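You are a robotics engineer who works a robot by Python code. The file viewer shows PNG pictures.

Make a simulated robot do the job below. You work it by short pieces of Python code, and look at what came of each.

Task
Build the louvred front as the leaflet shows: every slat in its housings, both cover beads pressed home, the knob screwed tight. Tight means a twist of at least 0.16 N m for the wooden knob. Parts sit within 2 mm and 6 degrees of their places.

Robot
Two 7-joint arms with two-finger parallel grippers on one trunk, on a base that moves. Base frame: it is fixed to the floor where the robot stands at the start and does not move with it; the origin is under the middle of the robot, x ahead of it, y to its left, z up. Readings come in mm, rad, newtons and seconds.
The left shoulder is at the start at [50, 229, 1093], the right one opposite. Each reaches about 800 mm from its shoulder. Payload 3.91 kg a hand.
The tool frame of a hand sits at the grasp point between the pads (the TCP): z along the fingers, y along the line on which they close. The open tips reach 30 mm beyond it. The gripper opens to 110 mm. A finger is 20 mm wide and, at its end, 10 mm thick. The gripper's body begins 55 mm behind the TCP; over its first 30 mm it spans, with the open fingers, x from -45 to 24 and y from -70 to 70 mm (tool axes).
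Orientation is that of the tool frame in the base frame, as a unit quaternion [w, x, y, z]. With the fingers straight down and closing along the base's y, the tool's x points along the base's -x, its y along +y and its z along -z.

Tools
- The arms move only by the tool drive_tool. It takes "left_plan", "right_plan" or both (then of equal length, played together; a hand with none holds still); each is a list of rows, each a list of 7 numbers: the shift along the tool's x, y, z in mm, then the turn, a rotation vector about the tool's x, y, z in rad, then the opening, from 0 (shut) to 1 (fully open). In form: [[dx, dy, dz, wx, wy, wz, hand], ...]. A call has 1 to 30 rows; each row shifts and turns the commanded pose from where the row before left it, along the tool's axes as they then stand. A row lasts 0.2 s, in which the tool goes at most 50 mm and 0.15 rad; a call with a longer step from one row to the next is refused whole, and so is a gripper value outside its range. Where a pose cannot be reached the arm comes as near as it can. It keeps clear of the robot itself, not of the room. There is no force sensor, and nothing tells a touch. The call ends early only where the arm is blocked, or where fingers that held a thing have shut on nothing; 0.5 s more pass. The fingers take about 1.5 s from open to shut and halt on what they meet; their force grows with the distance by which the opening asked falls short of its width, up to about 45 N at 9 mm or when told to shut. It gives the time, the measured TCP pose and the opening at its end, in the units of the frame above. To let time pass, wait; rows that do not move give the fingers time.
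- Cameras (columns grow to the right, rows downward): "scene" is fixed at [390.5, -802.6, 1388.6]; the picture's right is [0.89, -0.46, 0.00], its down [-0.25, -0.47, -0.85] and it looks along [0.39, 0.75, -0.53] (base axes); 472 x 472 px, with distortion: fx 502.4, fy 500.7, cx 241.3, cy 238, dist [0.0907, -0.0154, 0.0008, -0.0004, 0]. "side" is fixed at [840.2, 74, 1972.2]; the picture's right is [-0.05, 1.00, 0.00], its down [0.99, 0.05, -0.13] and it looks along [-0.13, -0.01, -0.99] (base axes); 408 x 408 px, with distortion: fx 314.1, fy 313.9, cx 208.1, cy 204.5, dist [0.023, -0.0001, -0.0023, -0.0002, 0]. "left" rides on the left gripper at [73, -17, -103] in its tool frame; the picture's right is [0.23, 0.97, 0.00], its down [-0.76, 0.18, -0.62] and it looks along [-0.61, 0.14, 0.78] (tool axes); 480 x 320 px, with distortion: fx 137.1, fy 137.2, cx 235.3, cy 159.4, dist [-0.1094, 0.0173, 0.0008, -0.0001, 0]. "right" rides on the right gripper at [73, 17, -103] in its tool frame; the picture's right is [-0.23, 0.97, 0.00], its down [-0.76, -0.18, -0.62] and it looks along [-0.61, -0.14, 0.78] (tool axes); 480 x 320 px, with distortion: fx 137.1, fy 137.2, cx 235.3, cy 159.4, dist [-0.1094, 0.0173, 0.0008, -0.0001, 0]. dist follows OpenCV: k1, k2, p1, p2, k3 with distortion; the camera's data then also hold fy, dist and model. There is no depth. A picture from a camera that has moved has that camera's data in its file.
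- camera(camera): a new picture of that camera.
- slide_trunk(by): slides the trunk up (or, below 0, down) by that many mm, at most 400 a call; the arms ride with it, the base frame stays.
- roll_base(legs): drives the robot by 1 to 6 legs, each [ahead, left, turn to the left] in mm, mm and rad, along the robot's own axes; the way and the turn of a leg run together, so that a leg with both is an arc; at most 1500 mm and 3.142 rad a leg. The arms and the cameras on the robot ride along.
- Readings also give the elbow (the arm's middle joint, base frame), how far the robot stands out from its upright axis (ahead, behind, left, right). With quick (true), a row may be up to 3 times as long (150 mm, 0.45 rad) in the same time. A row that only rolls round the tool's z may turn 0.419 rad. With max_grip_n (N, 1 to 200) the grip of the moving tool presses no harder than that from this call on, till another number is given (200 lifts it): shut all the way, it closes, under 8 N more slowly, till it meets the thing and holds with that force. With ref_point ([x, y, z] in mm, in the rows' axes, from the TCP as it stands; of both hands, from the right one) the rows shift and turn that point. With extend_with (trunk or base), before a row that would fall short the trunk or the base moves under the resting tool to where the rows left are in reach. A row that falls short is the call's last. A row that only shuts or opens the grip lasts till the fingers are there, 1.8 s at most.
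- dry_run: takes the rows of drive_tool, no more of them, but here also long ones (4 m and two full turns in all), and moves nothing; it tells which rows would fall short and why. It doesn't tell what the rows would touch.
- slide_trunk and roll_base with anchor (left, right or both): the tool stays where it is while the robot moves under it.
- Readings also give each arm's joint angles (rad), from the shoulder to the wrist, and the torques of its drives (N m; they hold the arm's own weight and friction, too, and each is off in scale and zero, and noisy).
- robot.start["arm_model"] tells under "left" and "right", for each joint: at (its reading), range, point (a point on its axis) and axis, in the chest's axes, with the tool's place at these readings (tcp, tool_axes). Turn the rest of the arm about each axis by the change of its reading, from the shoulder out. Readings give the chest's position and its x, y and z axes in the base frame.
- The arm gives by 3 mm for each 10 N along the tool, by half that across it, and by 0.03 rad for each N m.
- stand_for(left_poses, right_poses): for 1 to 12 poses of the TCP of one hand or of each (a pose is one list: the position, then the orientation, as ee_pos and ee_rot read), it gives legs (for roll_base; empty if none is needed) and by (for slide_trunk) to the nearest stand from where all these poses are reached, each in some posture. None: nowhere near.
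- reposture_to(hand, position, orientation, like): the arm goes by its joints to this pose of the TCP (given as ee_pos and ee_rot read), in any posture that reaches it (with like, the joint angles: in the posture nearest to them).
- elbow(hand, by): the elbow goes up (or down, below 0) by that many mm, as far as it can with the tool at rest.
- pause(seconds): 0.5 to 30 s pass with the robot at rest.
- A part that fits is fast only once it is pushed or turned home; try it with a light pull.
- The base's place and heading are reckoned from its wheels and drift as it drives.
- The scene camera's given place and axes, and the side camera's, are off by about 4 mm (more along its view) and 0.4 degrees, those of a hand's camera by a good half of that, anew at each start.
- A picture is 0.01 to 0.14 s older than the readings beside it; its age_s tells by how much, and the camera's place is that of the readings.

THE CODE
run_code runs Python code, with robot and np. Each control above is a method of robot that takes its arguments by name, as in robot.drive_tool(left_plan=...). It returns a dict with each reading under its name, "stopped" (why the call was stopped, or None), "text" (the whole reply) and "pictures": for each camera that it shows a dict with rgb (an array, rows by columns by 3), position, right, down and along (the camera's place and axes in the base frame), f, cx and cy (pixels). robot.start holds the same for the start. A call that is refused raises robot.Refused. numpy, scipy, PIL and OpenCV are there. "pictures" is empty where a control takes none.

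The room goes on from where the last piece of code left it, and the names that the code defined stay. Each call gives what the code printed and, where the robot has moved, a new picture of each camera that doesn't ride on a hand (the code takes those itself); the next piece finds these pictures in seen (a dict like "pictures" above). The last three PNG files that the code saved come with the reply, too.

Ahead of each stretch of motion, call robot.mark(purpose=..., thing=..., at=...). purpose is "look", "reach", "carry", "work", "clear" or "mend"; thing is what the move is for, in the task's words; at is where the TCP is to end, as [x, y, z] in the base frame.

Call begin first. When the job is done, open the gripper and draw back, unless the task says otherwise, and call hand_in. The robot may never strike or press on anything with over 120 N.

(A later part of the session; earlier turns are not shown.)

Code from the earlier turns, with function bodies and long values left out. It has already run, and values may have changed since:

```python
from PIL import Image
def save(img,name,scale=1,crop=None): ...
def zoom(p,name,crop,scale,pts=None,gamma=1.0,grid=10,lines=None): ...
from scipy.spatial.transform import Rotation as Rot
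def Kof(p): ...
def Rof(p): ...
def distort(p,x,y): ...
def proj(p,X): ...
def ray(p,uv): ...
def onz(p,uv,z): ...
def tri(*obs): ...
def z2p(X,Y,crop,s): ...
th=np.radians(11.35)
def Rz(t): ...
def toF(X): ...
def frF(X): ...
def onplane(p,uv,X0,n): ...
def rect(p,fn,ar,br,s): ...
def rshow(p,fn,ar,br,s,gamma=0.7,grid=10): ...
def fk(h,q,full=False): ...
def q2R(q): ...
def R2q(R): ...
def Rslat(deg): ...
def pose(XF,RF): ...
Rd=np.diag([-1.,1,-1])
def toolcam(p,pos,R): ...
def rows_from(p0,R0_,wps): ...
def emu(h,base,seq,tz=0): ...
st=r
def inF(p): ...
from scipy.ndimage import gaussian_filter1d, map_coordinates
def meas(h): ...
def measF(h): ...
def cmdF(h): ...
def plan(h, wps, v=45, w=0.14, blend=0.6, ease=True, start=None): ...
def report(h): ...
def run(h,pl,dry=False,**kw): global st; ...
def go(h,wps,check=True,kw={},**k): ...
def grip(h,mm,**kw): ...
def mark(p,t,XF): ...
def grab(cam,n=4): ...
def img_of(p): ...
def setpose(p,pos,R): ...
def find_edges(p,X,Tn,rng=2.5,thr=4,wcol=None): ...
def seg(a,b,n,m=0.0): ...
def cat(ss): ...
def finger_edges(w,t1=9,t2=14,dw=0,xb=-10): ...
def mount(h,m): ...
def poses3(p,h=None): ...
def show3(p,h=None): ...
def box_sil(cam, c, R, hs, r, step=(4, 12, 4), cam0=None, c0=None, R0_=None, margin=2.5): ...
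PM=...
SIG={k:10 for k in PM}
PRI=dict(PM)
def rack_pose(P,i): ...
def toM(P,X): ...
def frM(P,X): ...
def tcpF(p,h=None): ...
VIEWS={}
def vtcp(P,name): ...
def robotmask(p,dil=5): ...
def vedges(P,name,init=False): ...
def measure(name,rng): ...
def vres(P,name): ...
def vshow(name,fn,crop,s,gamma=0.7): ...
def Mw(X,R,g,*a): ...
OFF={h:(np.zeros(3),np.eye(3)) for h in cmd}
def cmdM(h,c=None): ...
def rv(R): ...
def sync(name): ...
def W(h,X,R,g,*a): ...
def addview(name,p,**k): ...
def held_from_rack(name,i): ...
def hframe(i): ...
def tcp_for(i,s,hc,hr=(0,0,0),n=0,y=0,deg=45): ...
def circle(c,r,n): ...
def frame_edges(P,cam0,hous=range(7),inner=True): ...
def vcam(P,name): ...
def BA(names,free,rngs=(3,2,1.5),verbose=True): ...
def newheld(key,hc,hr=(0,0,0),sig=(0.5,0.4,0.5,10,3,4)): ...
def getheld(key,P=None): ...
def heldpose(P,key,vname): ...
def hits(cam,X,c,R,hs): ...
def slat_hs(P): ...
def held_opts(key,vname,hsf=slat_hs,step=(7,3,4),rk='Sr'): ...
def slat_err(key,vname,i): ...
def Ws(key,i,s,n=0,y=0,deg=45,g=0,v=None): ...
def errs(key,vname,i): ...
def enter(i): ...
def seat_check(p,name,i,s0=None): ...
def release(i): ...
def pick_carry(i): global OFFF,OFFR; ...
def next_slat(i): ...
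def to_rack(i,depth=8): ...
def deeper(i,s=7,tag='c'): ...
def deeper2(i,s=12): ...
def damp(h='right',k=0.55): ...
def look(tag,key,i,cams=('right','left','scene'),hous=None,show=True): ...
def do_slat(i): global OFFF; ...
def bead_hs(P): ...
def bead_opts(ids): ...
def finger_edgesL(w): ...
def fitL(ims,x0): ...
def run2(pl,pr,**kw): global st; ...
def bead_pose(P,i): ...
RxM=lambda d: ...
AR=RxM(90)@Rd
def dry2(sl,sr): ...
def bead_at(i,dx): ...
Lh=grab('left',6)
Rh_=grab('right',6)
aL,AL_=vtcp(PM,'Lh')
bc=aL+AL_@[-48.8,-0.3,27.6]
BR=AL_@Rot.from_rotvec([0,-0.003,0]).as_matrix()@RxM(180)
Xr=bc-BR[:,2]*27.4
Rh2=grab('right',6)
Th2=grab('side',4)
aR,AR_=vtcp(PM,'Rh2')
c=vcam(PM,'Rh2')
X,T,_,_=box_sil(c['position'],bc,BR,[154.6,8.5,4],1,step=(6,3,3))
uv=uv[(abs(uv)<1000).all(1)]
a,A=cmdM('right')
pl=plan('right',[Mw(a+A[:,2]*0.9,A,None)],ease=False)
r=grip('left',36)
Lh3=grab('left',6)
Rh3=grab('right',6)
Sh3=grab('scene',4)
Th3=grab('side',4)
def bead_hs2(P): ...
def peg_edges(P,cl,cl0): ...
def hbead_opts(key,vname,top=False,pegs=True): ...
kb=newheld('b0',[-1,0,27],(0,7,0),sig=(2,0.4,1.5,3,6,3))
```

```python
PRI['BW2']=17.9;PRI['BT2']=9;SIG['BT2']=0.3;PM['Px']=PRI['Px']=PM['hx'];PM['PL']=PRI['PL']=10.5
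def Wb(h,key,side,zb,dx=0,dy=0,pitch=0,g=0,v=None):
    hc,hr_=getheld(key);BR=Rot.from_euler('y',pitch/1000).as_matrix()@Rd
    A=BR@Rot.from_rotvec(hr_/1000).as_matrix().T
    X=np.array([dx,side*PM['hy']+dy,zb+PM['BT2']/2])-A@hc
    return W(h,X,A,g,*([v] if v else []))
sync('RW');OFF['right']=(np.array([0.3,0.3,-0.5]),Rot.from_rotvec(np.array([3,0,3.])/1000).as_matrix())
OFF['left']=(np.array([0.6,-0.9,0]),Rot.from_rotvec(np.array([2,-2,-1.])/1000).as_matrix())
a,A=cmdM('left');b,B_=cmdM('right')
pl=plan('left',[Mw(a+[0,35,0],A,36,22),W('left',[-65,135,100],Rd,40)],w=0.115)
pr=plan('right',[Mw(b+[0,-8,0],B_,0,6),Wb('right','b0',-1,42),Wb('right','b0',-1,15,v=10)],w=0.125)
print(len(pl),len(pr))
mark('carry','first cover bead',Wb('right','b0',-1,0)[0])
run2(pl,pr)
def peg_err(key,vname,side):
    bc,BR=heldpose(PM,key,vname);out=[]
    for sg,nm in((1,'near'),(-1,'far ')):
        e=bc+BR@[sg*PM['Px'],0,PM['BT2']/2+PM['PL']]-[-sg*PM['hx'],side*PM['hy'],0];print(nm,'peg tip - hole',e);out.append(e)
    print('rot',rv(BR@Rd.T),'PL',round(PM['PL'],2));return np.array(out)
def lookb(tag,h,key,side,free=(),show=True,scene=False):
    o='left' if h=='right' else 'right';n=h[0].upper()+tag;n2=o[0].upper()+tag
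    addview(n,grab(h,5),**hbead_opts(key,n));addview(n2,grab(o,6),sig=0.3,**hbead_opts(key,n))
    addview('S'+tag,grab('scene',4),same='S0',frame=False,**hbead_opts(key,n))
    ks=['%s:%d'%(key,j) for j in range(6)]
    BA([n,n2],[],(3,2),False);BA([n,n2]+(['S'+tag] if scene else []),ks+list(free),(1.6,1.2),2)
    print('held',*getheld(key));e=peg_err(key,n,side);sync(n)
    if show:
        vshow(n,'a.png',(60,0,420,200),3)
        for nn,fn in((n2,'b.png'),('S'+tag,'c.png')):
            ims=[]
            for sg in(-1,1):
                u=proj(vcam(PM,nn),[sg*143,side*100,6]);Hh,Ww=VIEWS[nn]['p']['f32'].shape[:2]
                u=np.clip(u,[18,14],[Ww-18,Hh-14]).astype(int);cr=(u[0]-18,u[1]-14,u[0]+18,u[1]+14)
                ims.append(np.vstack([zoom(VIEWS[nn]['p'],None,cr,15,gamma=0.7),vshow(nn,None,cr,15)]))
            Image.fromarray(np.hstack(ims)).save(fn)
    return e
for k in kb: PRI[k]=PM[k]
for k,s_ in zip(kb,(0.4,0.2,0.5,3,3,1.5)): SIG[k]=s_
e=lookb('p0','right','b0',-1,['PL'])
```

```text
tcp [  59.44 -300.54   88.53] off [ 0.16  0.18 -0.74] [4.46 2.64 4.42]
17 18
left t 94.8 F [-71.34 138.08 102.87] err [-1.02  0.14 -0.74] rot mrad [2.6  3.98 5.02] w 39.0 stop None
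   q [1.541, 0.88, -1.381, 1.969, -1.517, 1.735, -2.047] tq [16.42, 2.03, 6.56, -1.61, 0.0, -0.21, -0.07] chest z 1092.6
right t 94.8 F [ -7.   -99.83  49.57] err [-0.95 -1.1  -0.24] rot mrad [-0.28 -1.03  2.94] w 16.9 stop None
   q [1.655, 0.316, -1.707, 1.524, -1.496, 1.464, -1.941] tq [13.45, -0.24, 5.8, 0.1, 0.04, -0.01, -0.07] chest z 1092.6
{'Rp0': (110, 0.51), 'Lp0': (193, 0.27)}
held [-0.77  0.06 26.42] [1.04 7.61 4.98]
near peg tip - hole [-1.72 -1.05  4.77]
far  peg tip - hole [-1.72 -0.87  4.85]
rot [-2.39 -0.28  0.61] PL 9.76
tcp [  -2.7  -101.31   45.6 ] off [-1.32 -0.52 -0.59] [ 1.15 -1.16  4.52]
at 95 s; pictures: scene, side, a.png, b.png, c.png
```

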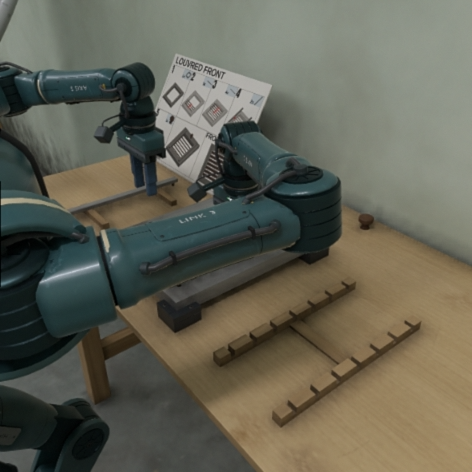

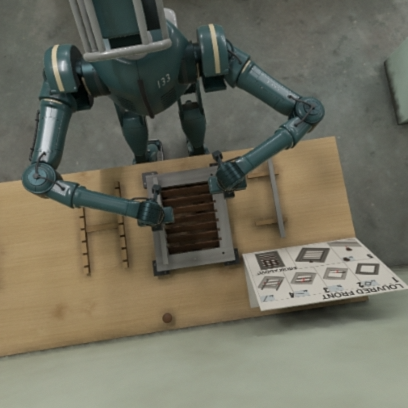

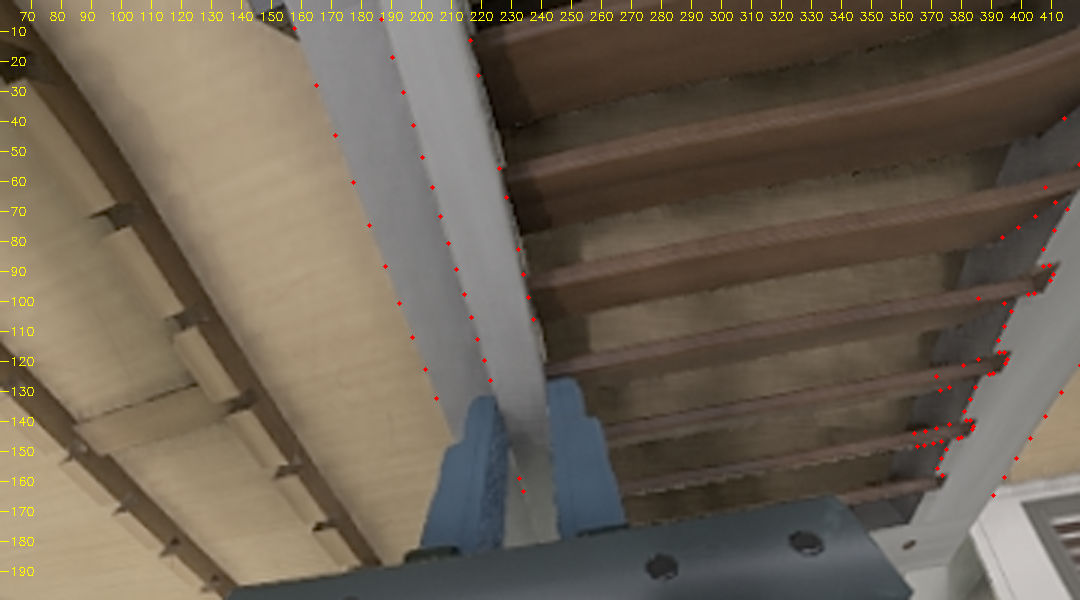

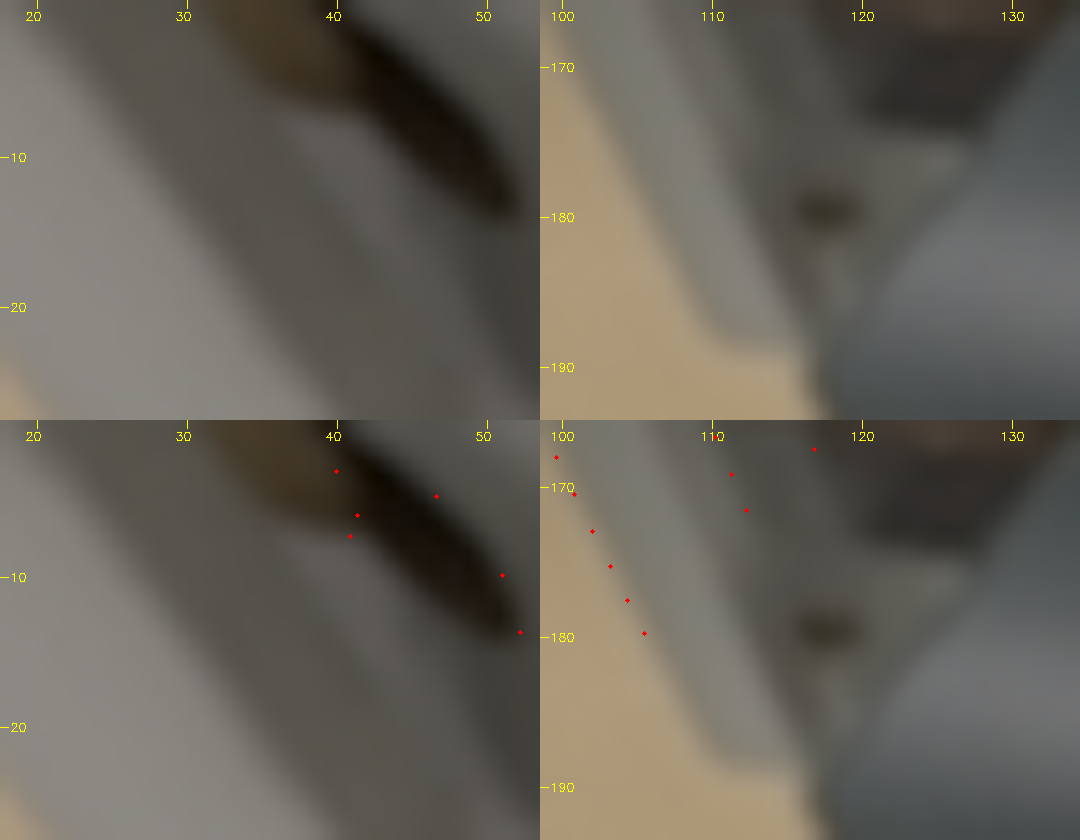

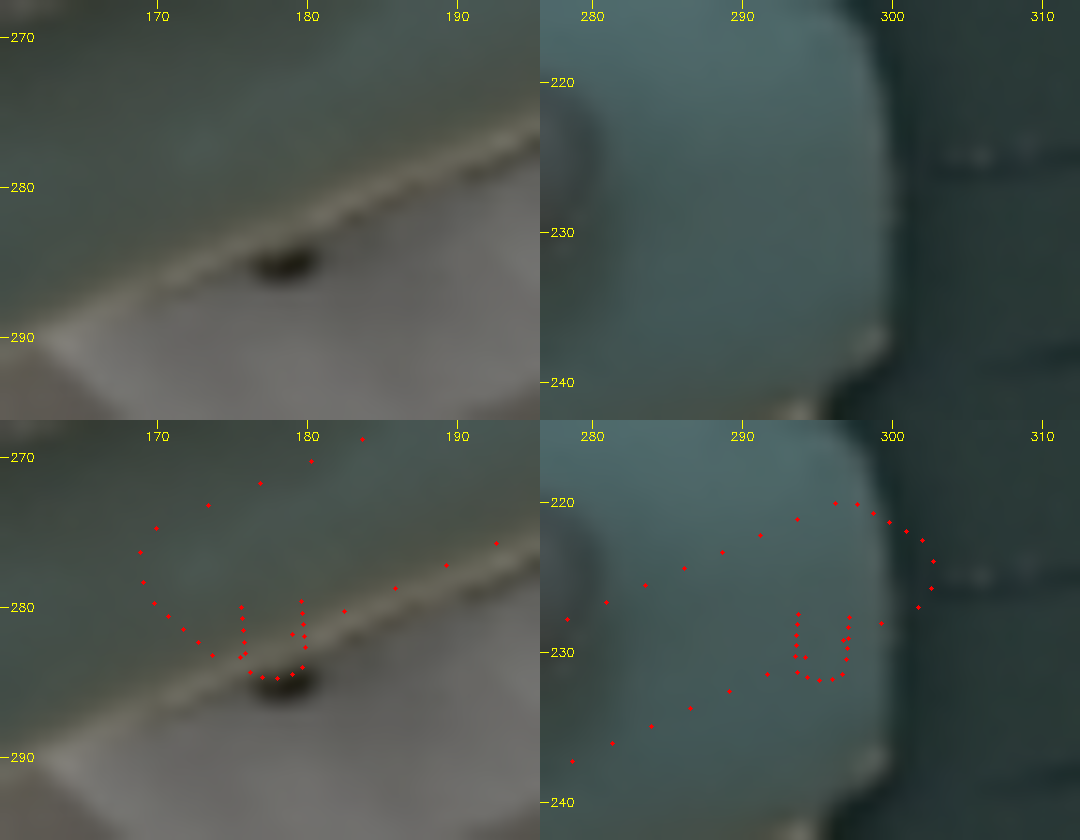

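```python
r=go('right',[Wb('right','b0',-1,PM['PL']+1.0)],v=3)
e=lookb('p1','right','b0',-1,['PL'])
cL=vcam(PM,'Lp1')
a=rshow(cL,lambda A,B:np.stack([A,A*0-100.35,B],-1),(-170,170),(45,-20),5)
cR=vcam(PM,'Rp1');b=rshow(cR,lambda A,B:np.stack([A,B,A*0+PM['PL']+10],-1),(-170,170),(-145,-75),5)
Image.fromarray(np.vstack([a,b])).save('c.png')
```

```text
right t 95.6 F [ -3.78 -97.01  47.47] err [0.54 0.86 1.47] rot mrad [-0.88 -3.49  5.55] w 16.9 stop None
   q [1.649, 0.307, -1.709, 1.508, -1.499, 1.461, -1.948] tq [13.11, -0.23, 5.59, -0.24, 0.02, -0.04, -0.06] chest z 1092.6
{"right joints allow a turn about the tool's z of": [4.887, -1.047]}
{'Rp1': (118, 0.53), 'Lp1': (177, 0.42)}
held [-0.88  0.13 25.87] [1.92 3.49 5.11]
near peg tip - hole [0.91 0.16 2.03]
far  peg tip - hole [0.9  0.38 3.66]
rot [-4.33 -5.69  0.74] PL 9.9
tcp [  -0.3  -100.09   43.23] off [-0.65 -0.16  0.84] [-2.31 -2.71  5.39]
at 96 s; pictures: scene, side, a.png, b.png, c.png
```

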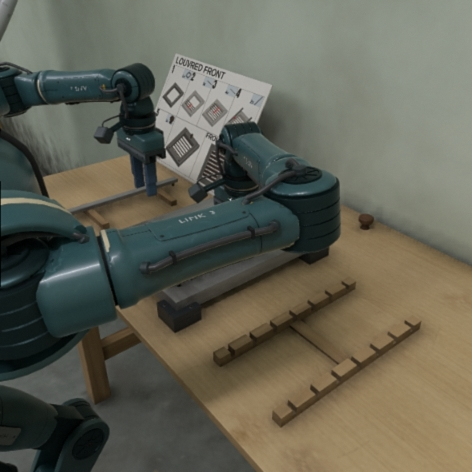

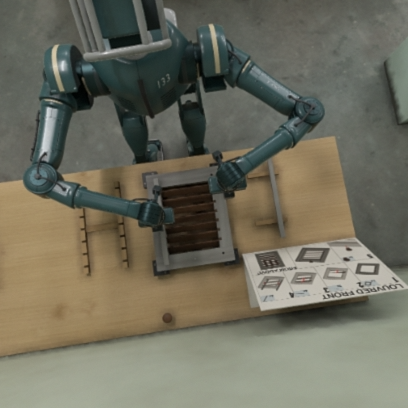

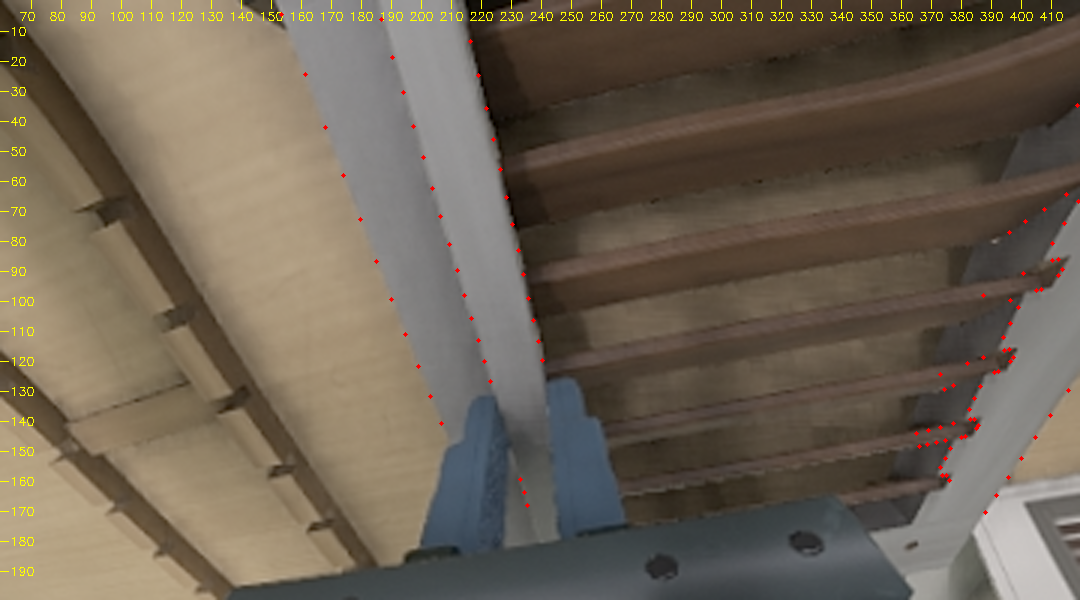

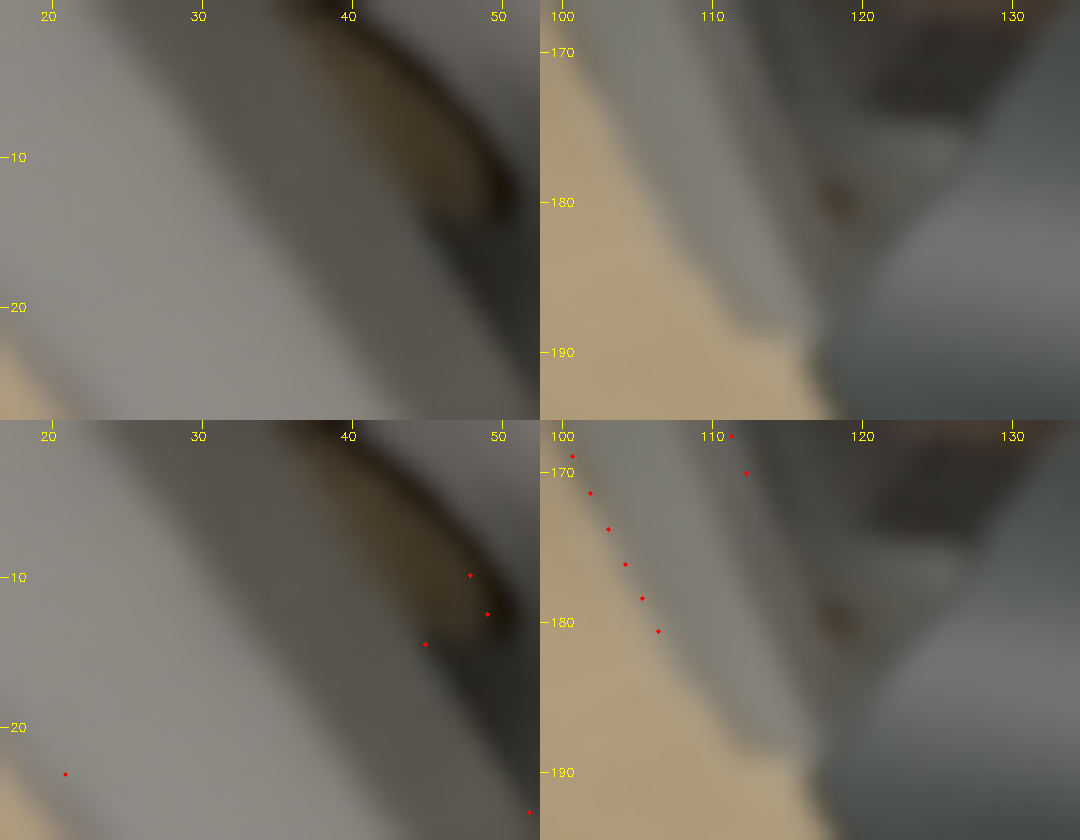

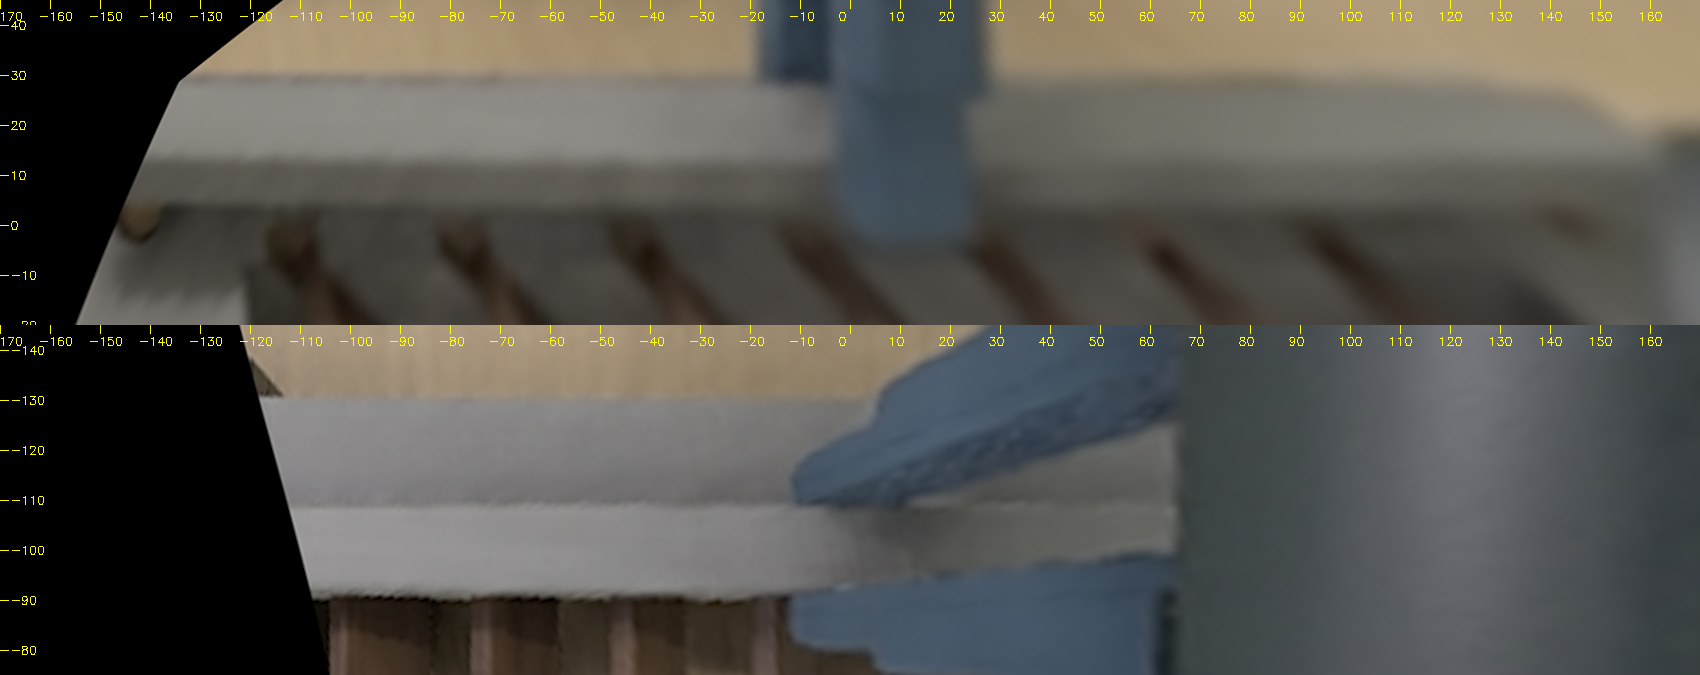

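```python
def rel(h,*ds,rot=(0,0,0),v=2.5,g=None,**k):
    a,A=cmdM(h);A2=Rot.from_rotvec(np.array(rot)/1000).as_matrix()@A
    return go(h,[Mw(a+np.array(d,float),A2,g) for d in ds],v=v,check=False,**k)
r=rel('right',[-0.6,-0.2,-0.8],[-0.6,-0.2,-5.5])
e=lookb('p2','right','b0',-1)
def rectb(nobs,nown,side,ztop):
    a=rshow(vcam(PM,nobs),lambda A,B:np.stack([A,A*0+side*100.35,B],-1),(-170,170),(45,-20),5)
    b=rshow(vcam(PM,nown),lambda A,B:np.stack([A,B,A*0+ztop],-1),(-170,170),(side*145,side*75),5)
    Image.fromarray(np.vstack([a,b])).save('c.png')
rectb('Lp2','Rp2',-1,16)
```

```text
right t 96.7 F [ -4.64 -97.75  40.07] err [ 0.28  0.31 -0.43] rot mrad [-2.87 -3.3   3.56] w 16.9 stop None
   q [1.639, 0.311, -1.716, 1.515, -1.51, 1.449, -1.944] tq [13.02, 0.07, 5.55, -0.14, 0.05, -0.02, -0.08] chest z 1092.6
{"right joints allow a turn about the tool's z of": [4.887, -1.047]}
{'Rp2': (113, 0.59), 'Lp2': (165, 0.27)}
held [-0.91  0.08 26.29] [0.79 5.87 4.74]
near peg tip - hole [ 0.06 -0.34 -4.74]
far  peg tip - hole [ 0.06  0.16 -3.93]
rot [-2.33 -2.85  1.74] PL 9.9
tcp [  -1.12 -100.45   36.47] off [-0.86 -0.32 -0.41] [-1.44 -2.25  6.02]
at 97 s; pictures: scene, side, a.png, b.png, c.png
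```

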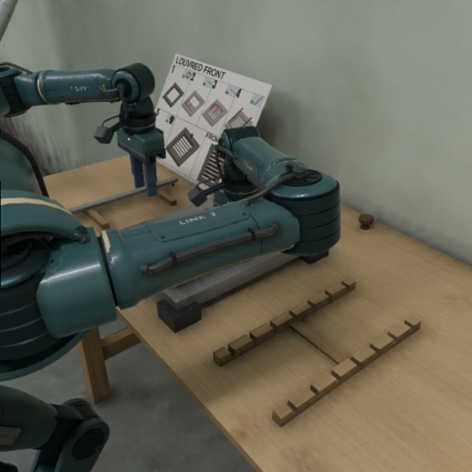

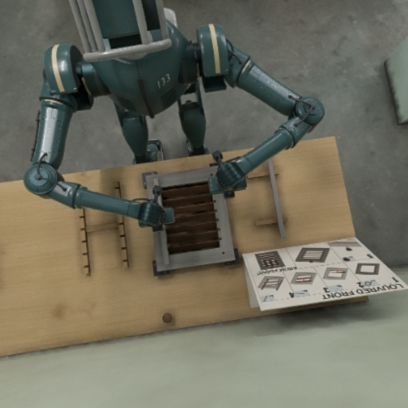

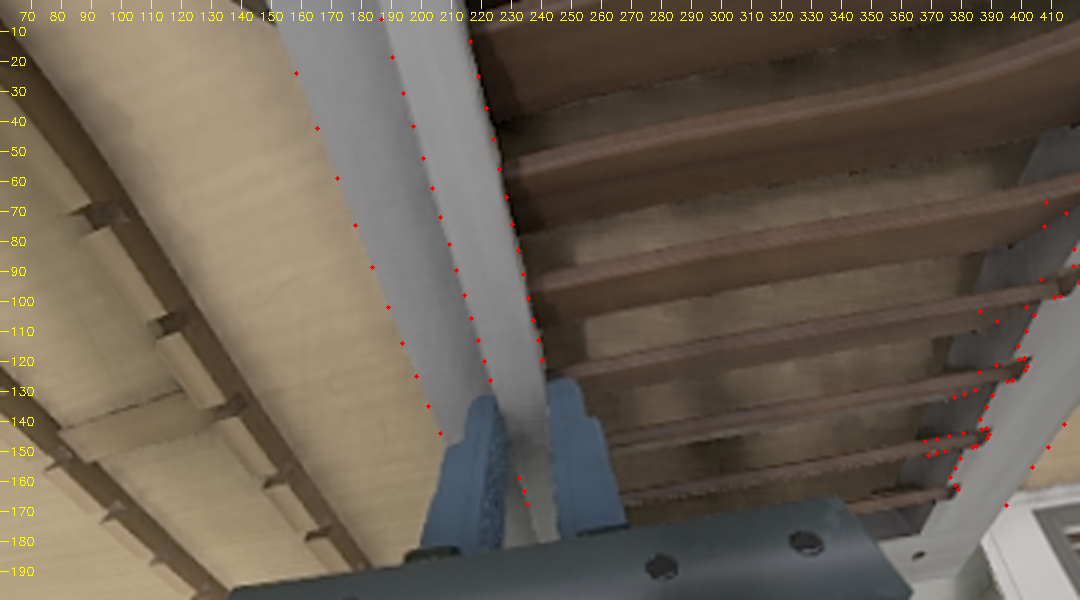

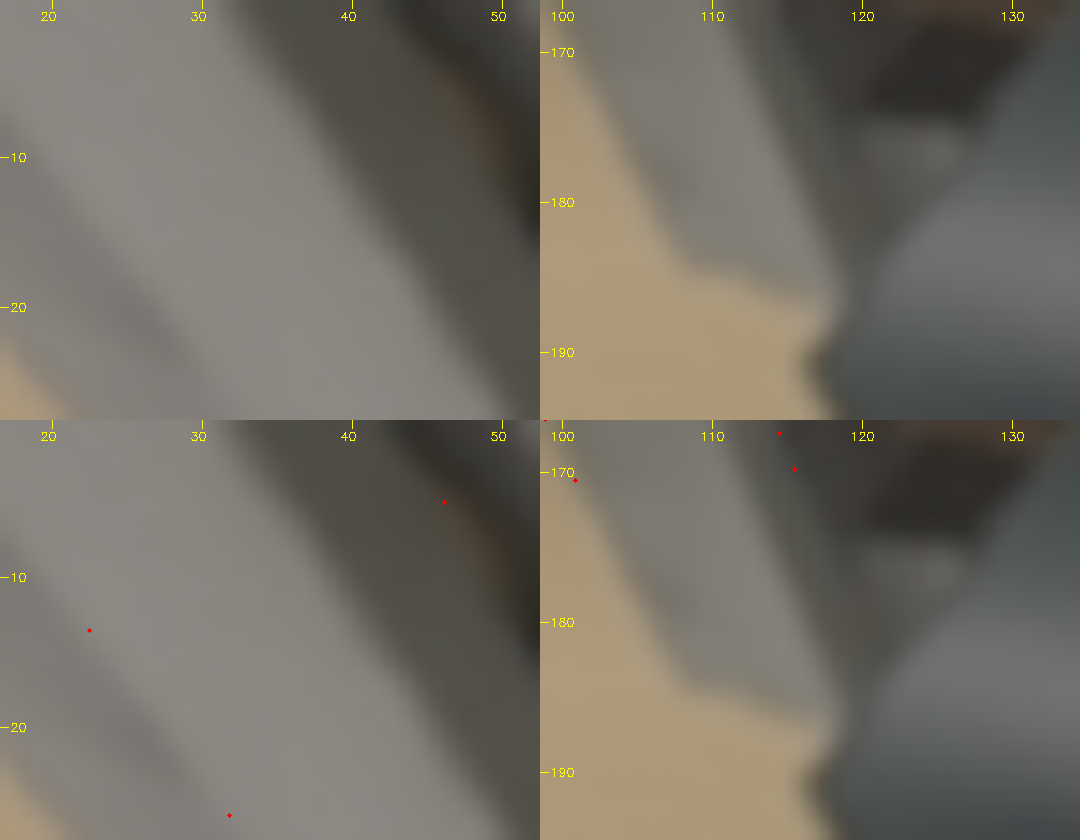

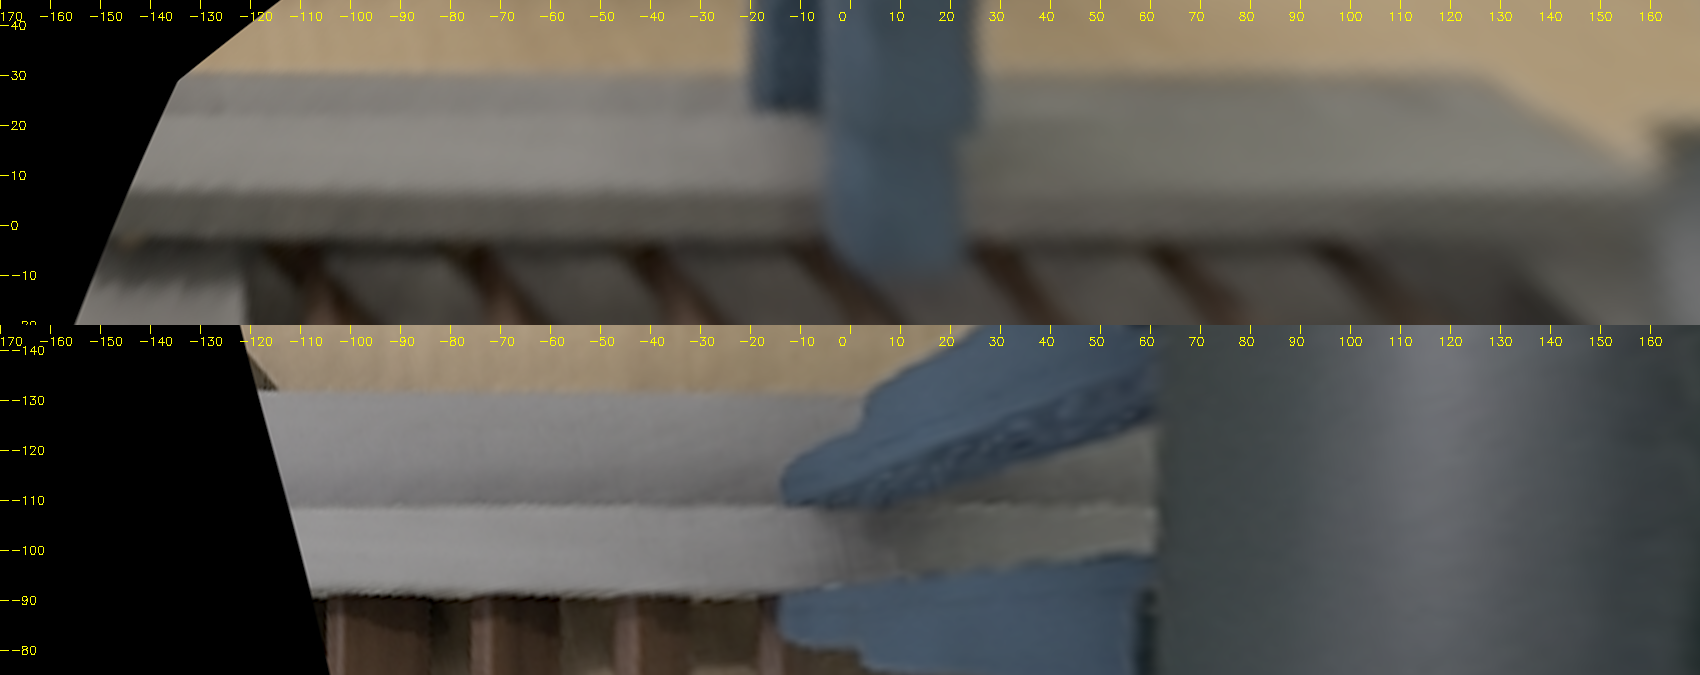

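```python
def jac(h,s):
    q=np.array(s[h+'_joint angles']);p,R=fk(h,q);A=Rz(-th)@np.array(s['chest axes']).T;J=[]
    for i in range(7):
        d=q.copy();d[i]+=1e-5;p2,R2_=fk(h,d);J.append(np.r_[A@(p2-p)/1e-5/1000,A@Rot.from_matrix(R2_@R.T).as_rotvec()/1e-5])
    return np.array(J)
def force(h,s0,s=None):
    s=s or st;d=np.array(s[h+'_joint torques'])-s0[h+'_joint torques'];w=1/np.array([.4,.4,.25,.3,.08,.08,.06])
    f=np.linalg.lstsq(jac(h,s)*w[:,None],d*w,rcond=None)[0];print('   wrench applied',f);return f
sfree=st
mark('work','first cover bead',Wb('right','b0',-1,0)[0])
r=rel('right',[0,0,-11],v=3);force('right',sfree)
e=lookb('p3','right','b0',-1);rectb('Lp3','Rp3',-1,9)
```

```text
right t 97.9 F [ -4.62 -98.16  34.87] err [ 0.3  -0.1   5.37] rot mrad [-5.05 -5.09  1.56] w 16.9 stop None
   q [1.63, 0.305, -1.721, 1.508, -1.517, 1.445, -1.943] tq [8.11, -0.98, 2.5, 0.07, -0.01, -0.52, -0.1] chest z 1092.5
{"right joints allow a turn about the tool's z of": [4.887, -1.047]}
   wrench applied [  1.44   2.84 -11.83  -0.11   0.02   0.02]
{'Rp3': (104, 0.55), 'Lp3': (121, 0.26)}
held [-0.91  0.05 26.25] [0.68 6.75 4.75]
near peg tip - hole [ 0.11 -0.01 -9.44]
far  peg tip - hole [ 0.11  0.13 -8.62]
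rot [-5.92 -2.87  0.49] PL 9.9
tcp [  -1.09 -100.12   31.73] off [-0.84  0.01  5.84] [-5.13 -3.15  4.79]
at 98 s; pictures: scene, side, a.png, b.png, c.png
```

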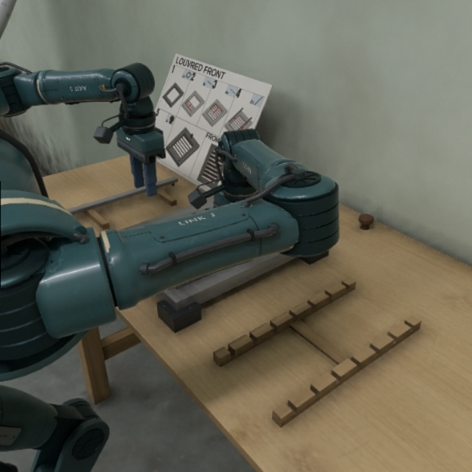

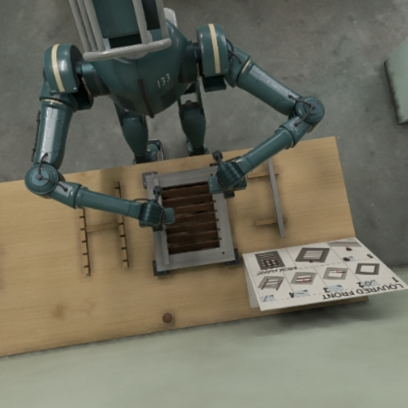

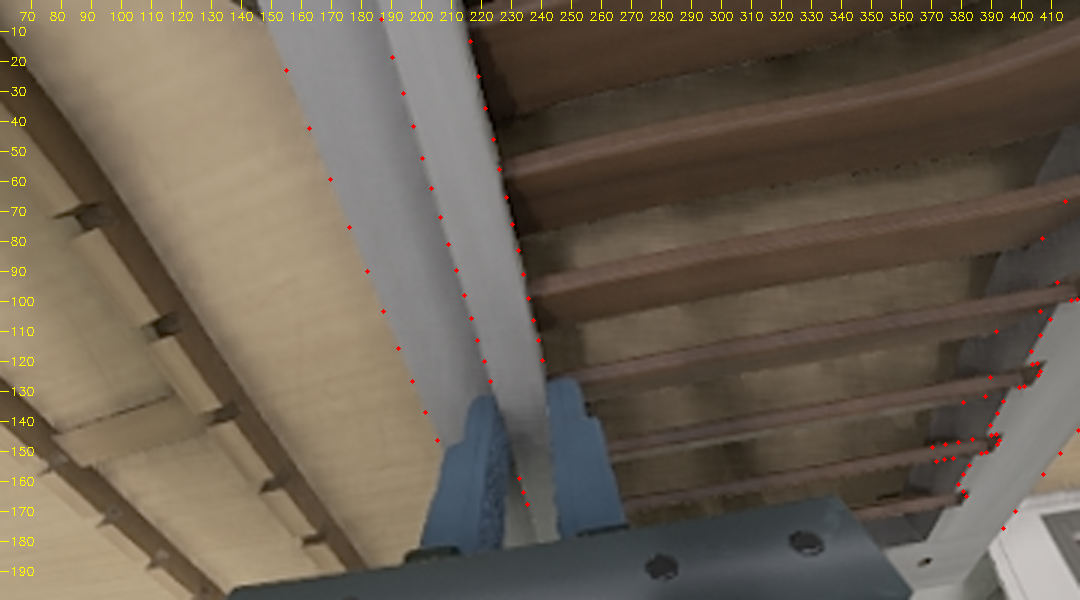

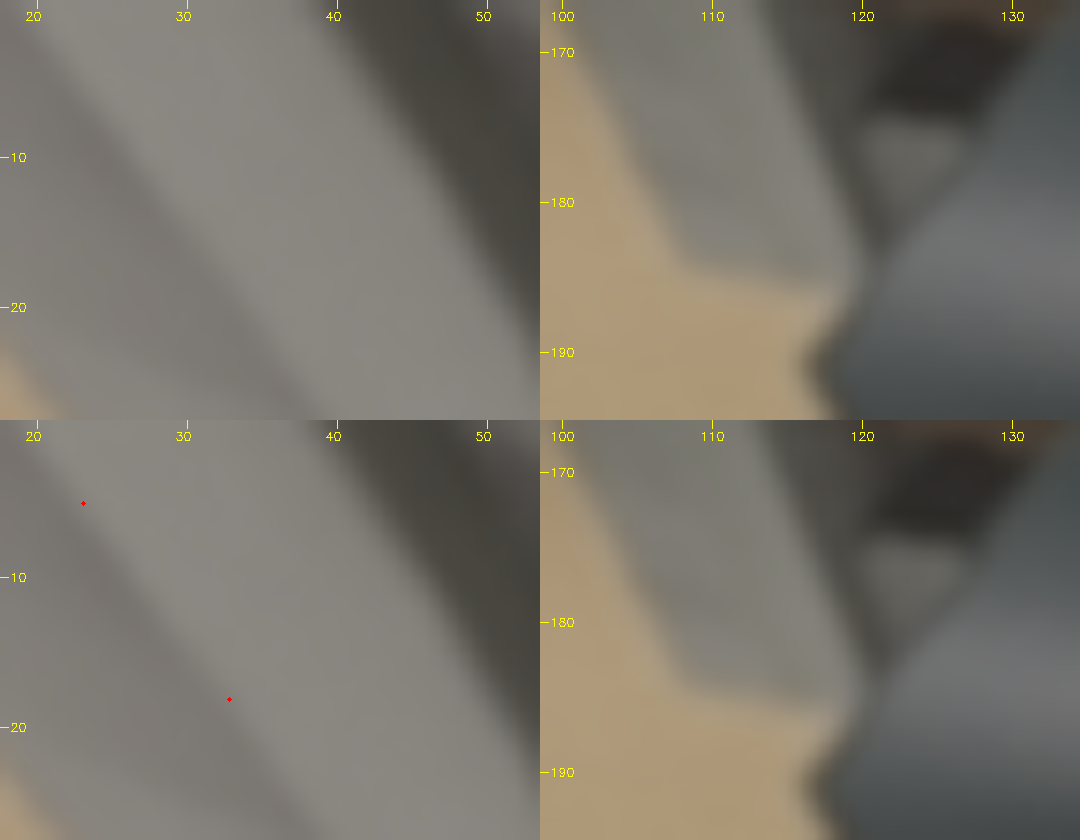

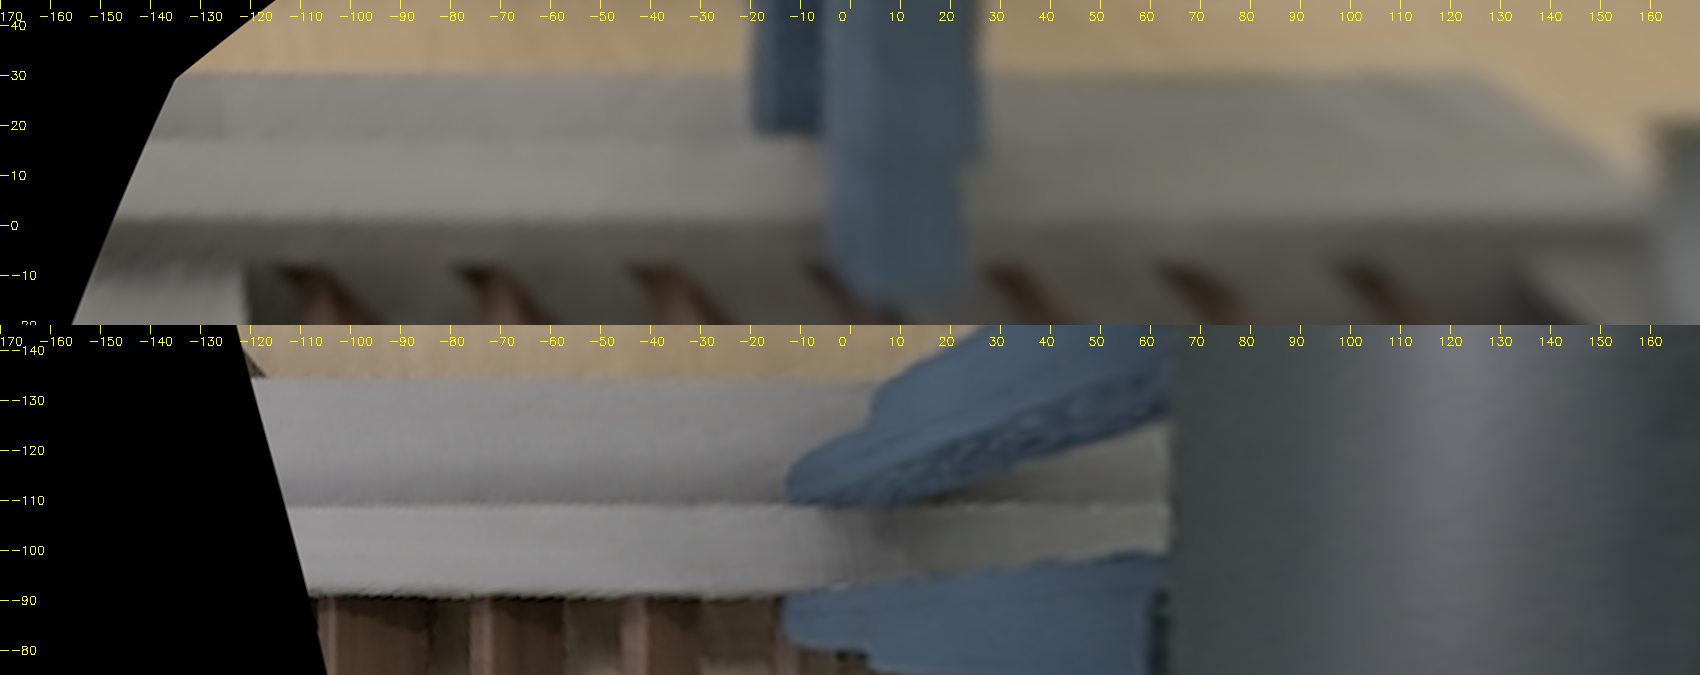

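```python
r=rel('right',[0,0,-11],v=3);force('right',sfree)
e=lookb('p4','right','b0',-1);rectb('Lp4','Rp4',-1,9)
def bead_profile(n,side,xs=((-135,-60),(40,120)),p=None):
    c=vcam(PM,n)
    if p is not None: c=dict(c);c['f32']=p['f32']
    out=[]
    for x0,x1 in xs:
        im=rect(c,lambda A,B:np.stack([A,A*0+side*100.35,B],-1),(x0,x1),(40,-15),10).mean(1).mean(1)
        g=gaussian_filter1d(im,4,order=1);z=40-np.arange(len(im))/10
        from scipy.signal import find_peaks
        k=find_peaks(abs(g),height=0.15)[0];out.append([(round(z[i],1),round(float(g[i]),1)) for i in k])
    print(n,out)
for n in('Lp1','Lp2','Lp3','Lp4'): bead_profile('Lp2',-1,p=VIEWS[n]['p'])
```

```text
right t 99.0 F [ -4.64 -98.26  34.77] err [ 0.28 -0.2  16.27] rot mrad [-3.45 -9.27  1.57] w 16.9 stop None
   q [1.627, 0.307, -1.719, 1.506, -1.52, 1.442, -1.944] tq [1.05, -1.6, -2.34, 0.82, -0.16, -1.6, -0.07] chest z 1092.9
{"right joints allow a turn about the tool's z of": [4.887, -1.047]}
   wrench applied [ -0.08   3.17 -30.1    0.76  -0.87   0.  ]
{'Rp4': (109, 0.58), 'Lp4': (117, 0.24)}
held [-0.91  0.05 26.21] [1.02 7.36 4.49]
near peg tip - hole [ 0.1   0.05 -9.59]
far  peg tip - hole [ 0.09  0.05 -8.53]
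rot [-2.25 -3.73  0.01] PL 9.9
tcp [  -1.15 -100.29   31.66] off [-0.9  -0.16 16.77] [-1.13 -4.63  4.04]
Lp2 [[(np.float64(39.0), 0.2), (np.float64(37.7), 0.2), (np.float64(33.3), 0.3), (np.float64(30.6), -1.0), (np.float64(28.1), 0.6), (np.float64(13.5), -1.3), (np.float64(4.5), -0.8)], [(np.float64(30.7), -0.7), (np.float64(13.4), -0.4), (np.float64(4.5), -0.5)]]
Lp2 [[(np.float64(38.8), 0.2), (np.float64(33.2), 0.3), (np.float64(30.6), -0.8), (np.float64(22.0), 0.5), (np.float64(6.9), -1.4), (np.float64(-2.5), -1.1), (np.float64(-7.3), 0.3), (np.float64(-12.0), 0.2)], [(np.float64(30.7), -0.7), (np.float64(6.7), -0.5), (np.float64(-2.2), -0.6), (np.float64(-7.4), 0.2)]]
Lp2 [[(np.float64(38.7), 0.2), (np.float64(37.0), 0.2), (np.float64(32.7), 0.3), (np.float64(30.2), -0.6), (np.float64(16.5), 0.4), (np.float64(1.0), -1.3), (np.float64(-8.0), -0.4)], [(np.float64(30.0), -0.7), (np.float64(0.8), -0.6), (np.float64(-8.2), -0.2)]]
Lp2 [[(np.float64(38.9), 0.2), (np.float64(32.3), 0.3), (np.float64(29.8), -0.6), (np.float64(16.1), 0.4), (np.float64(0.4), -1.3), (np.float64(-8.6), -0.4)], [(np.float64(29.3), -0.6), (np.float64(-0.5), -0.5), (np.float64(-9.0), -0.2)]]
at 99 s; pictures: scene, side, a.png, b.png, c.png
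```

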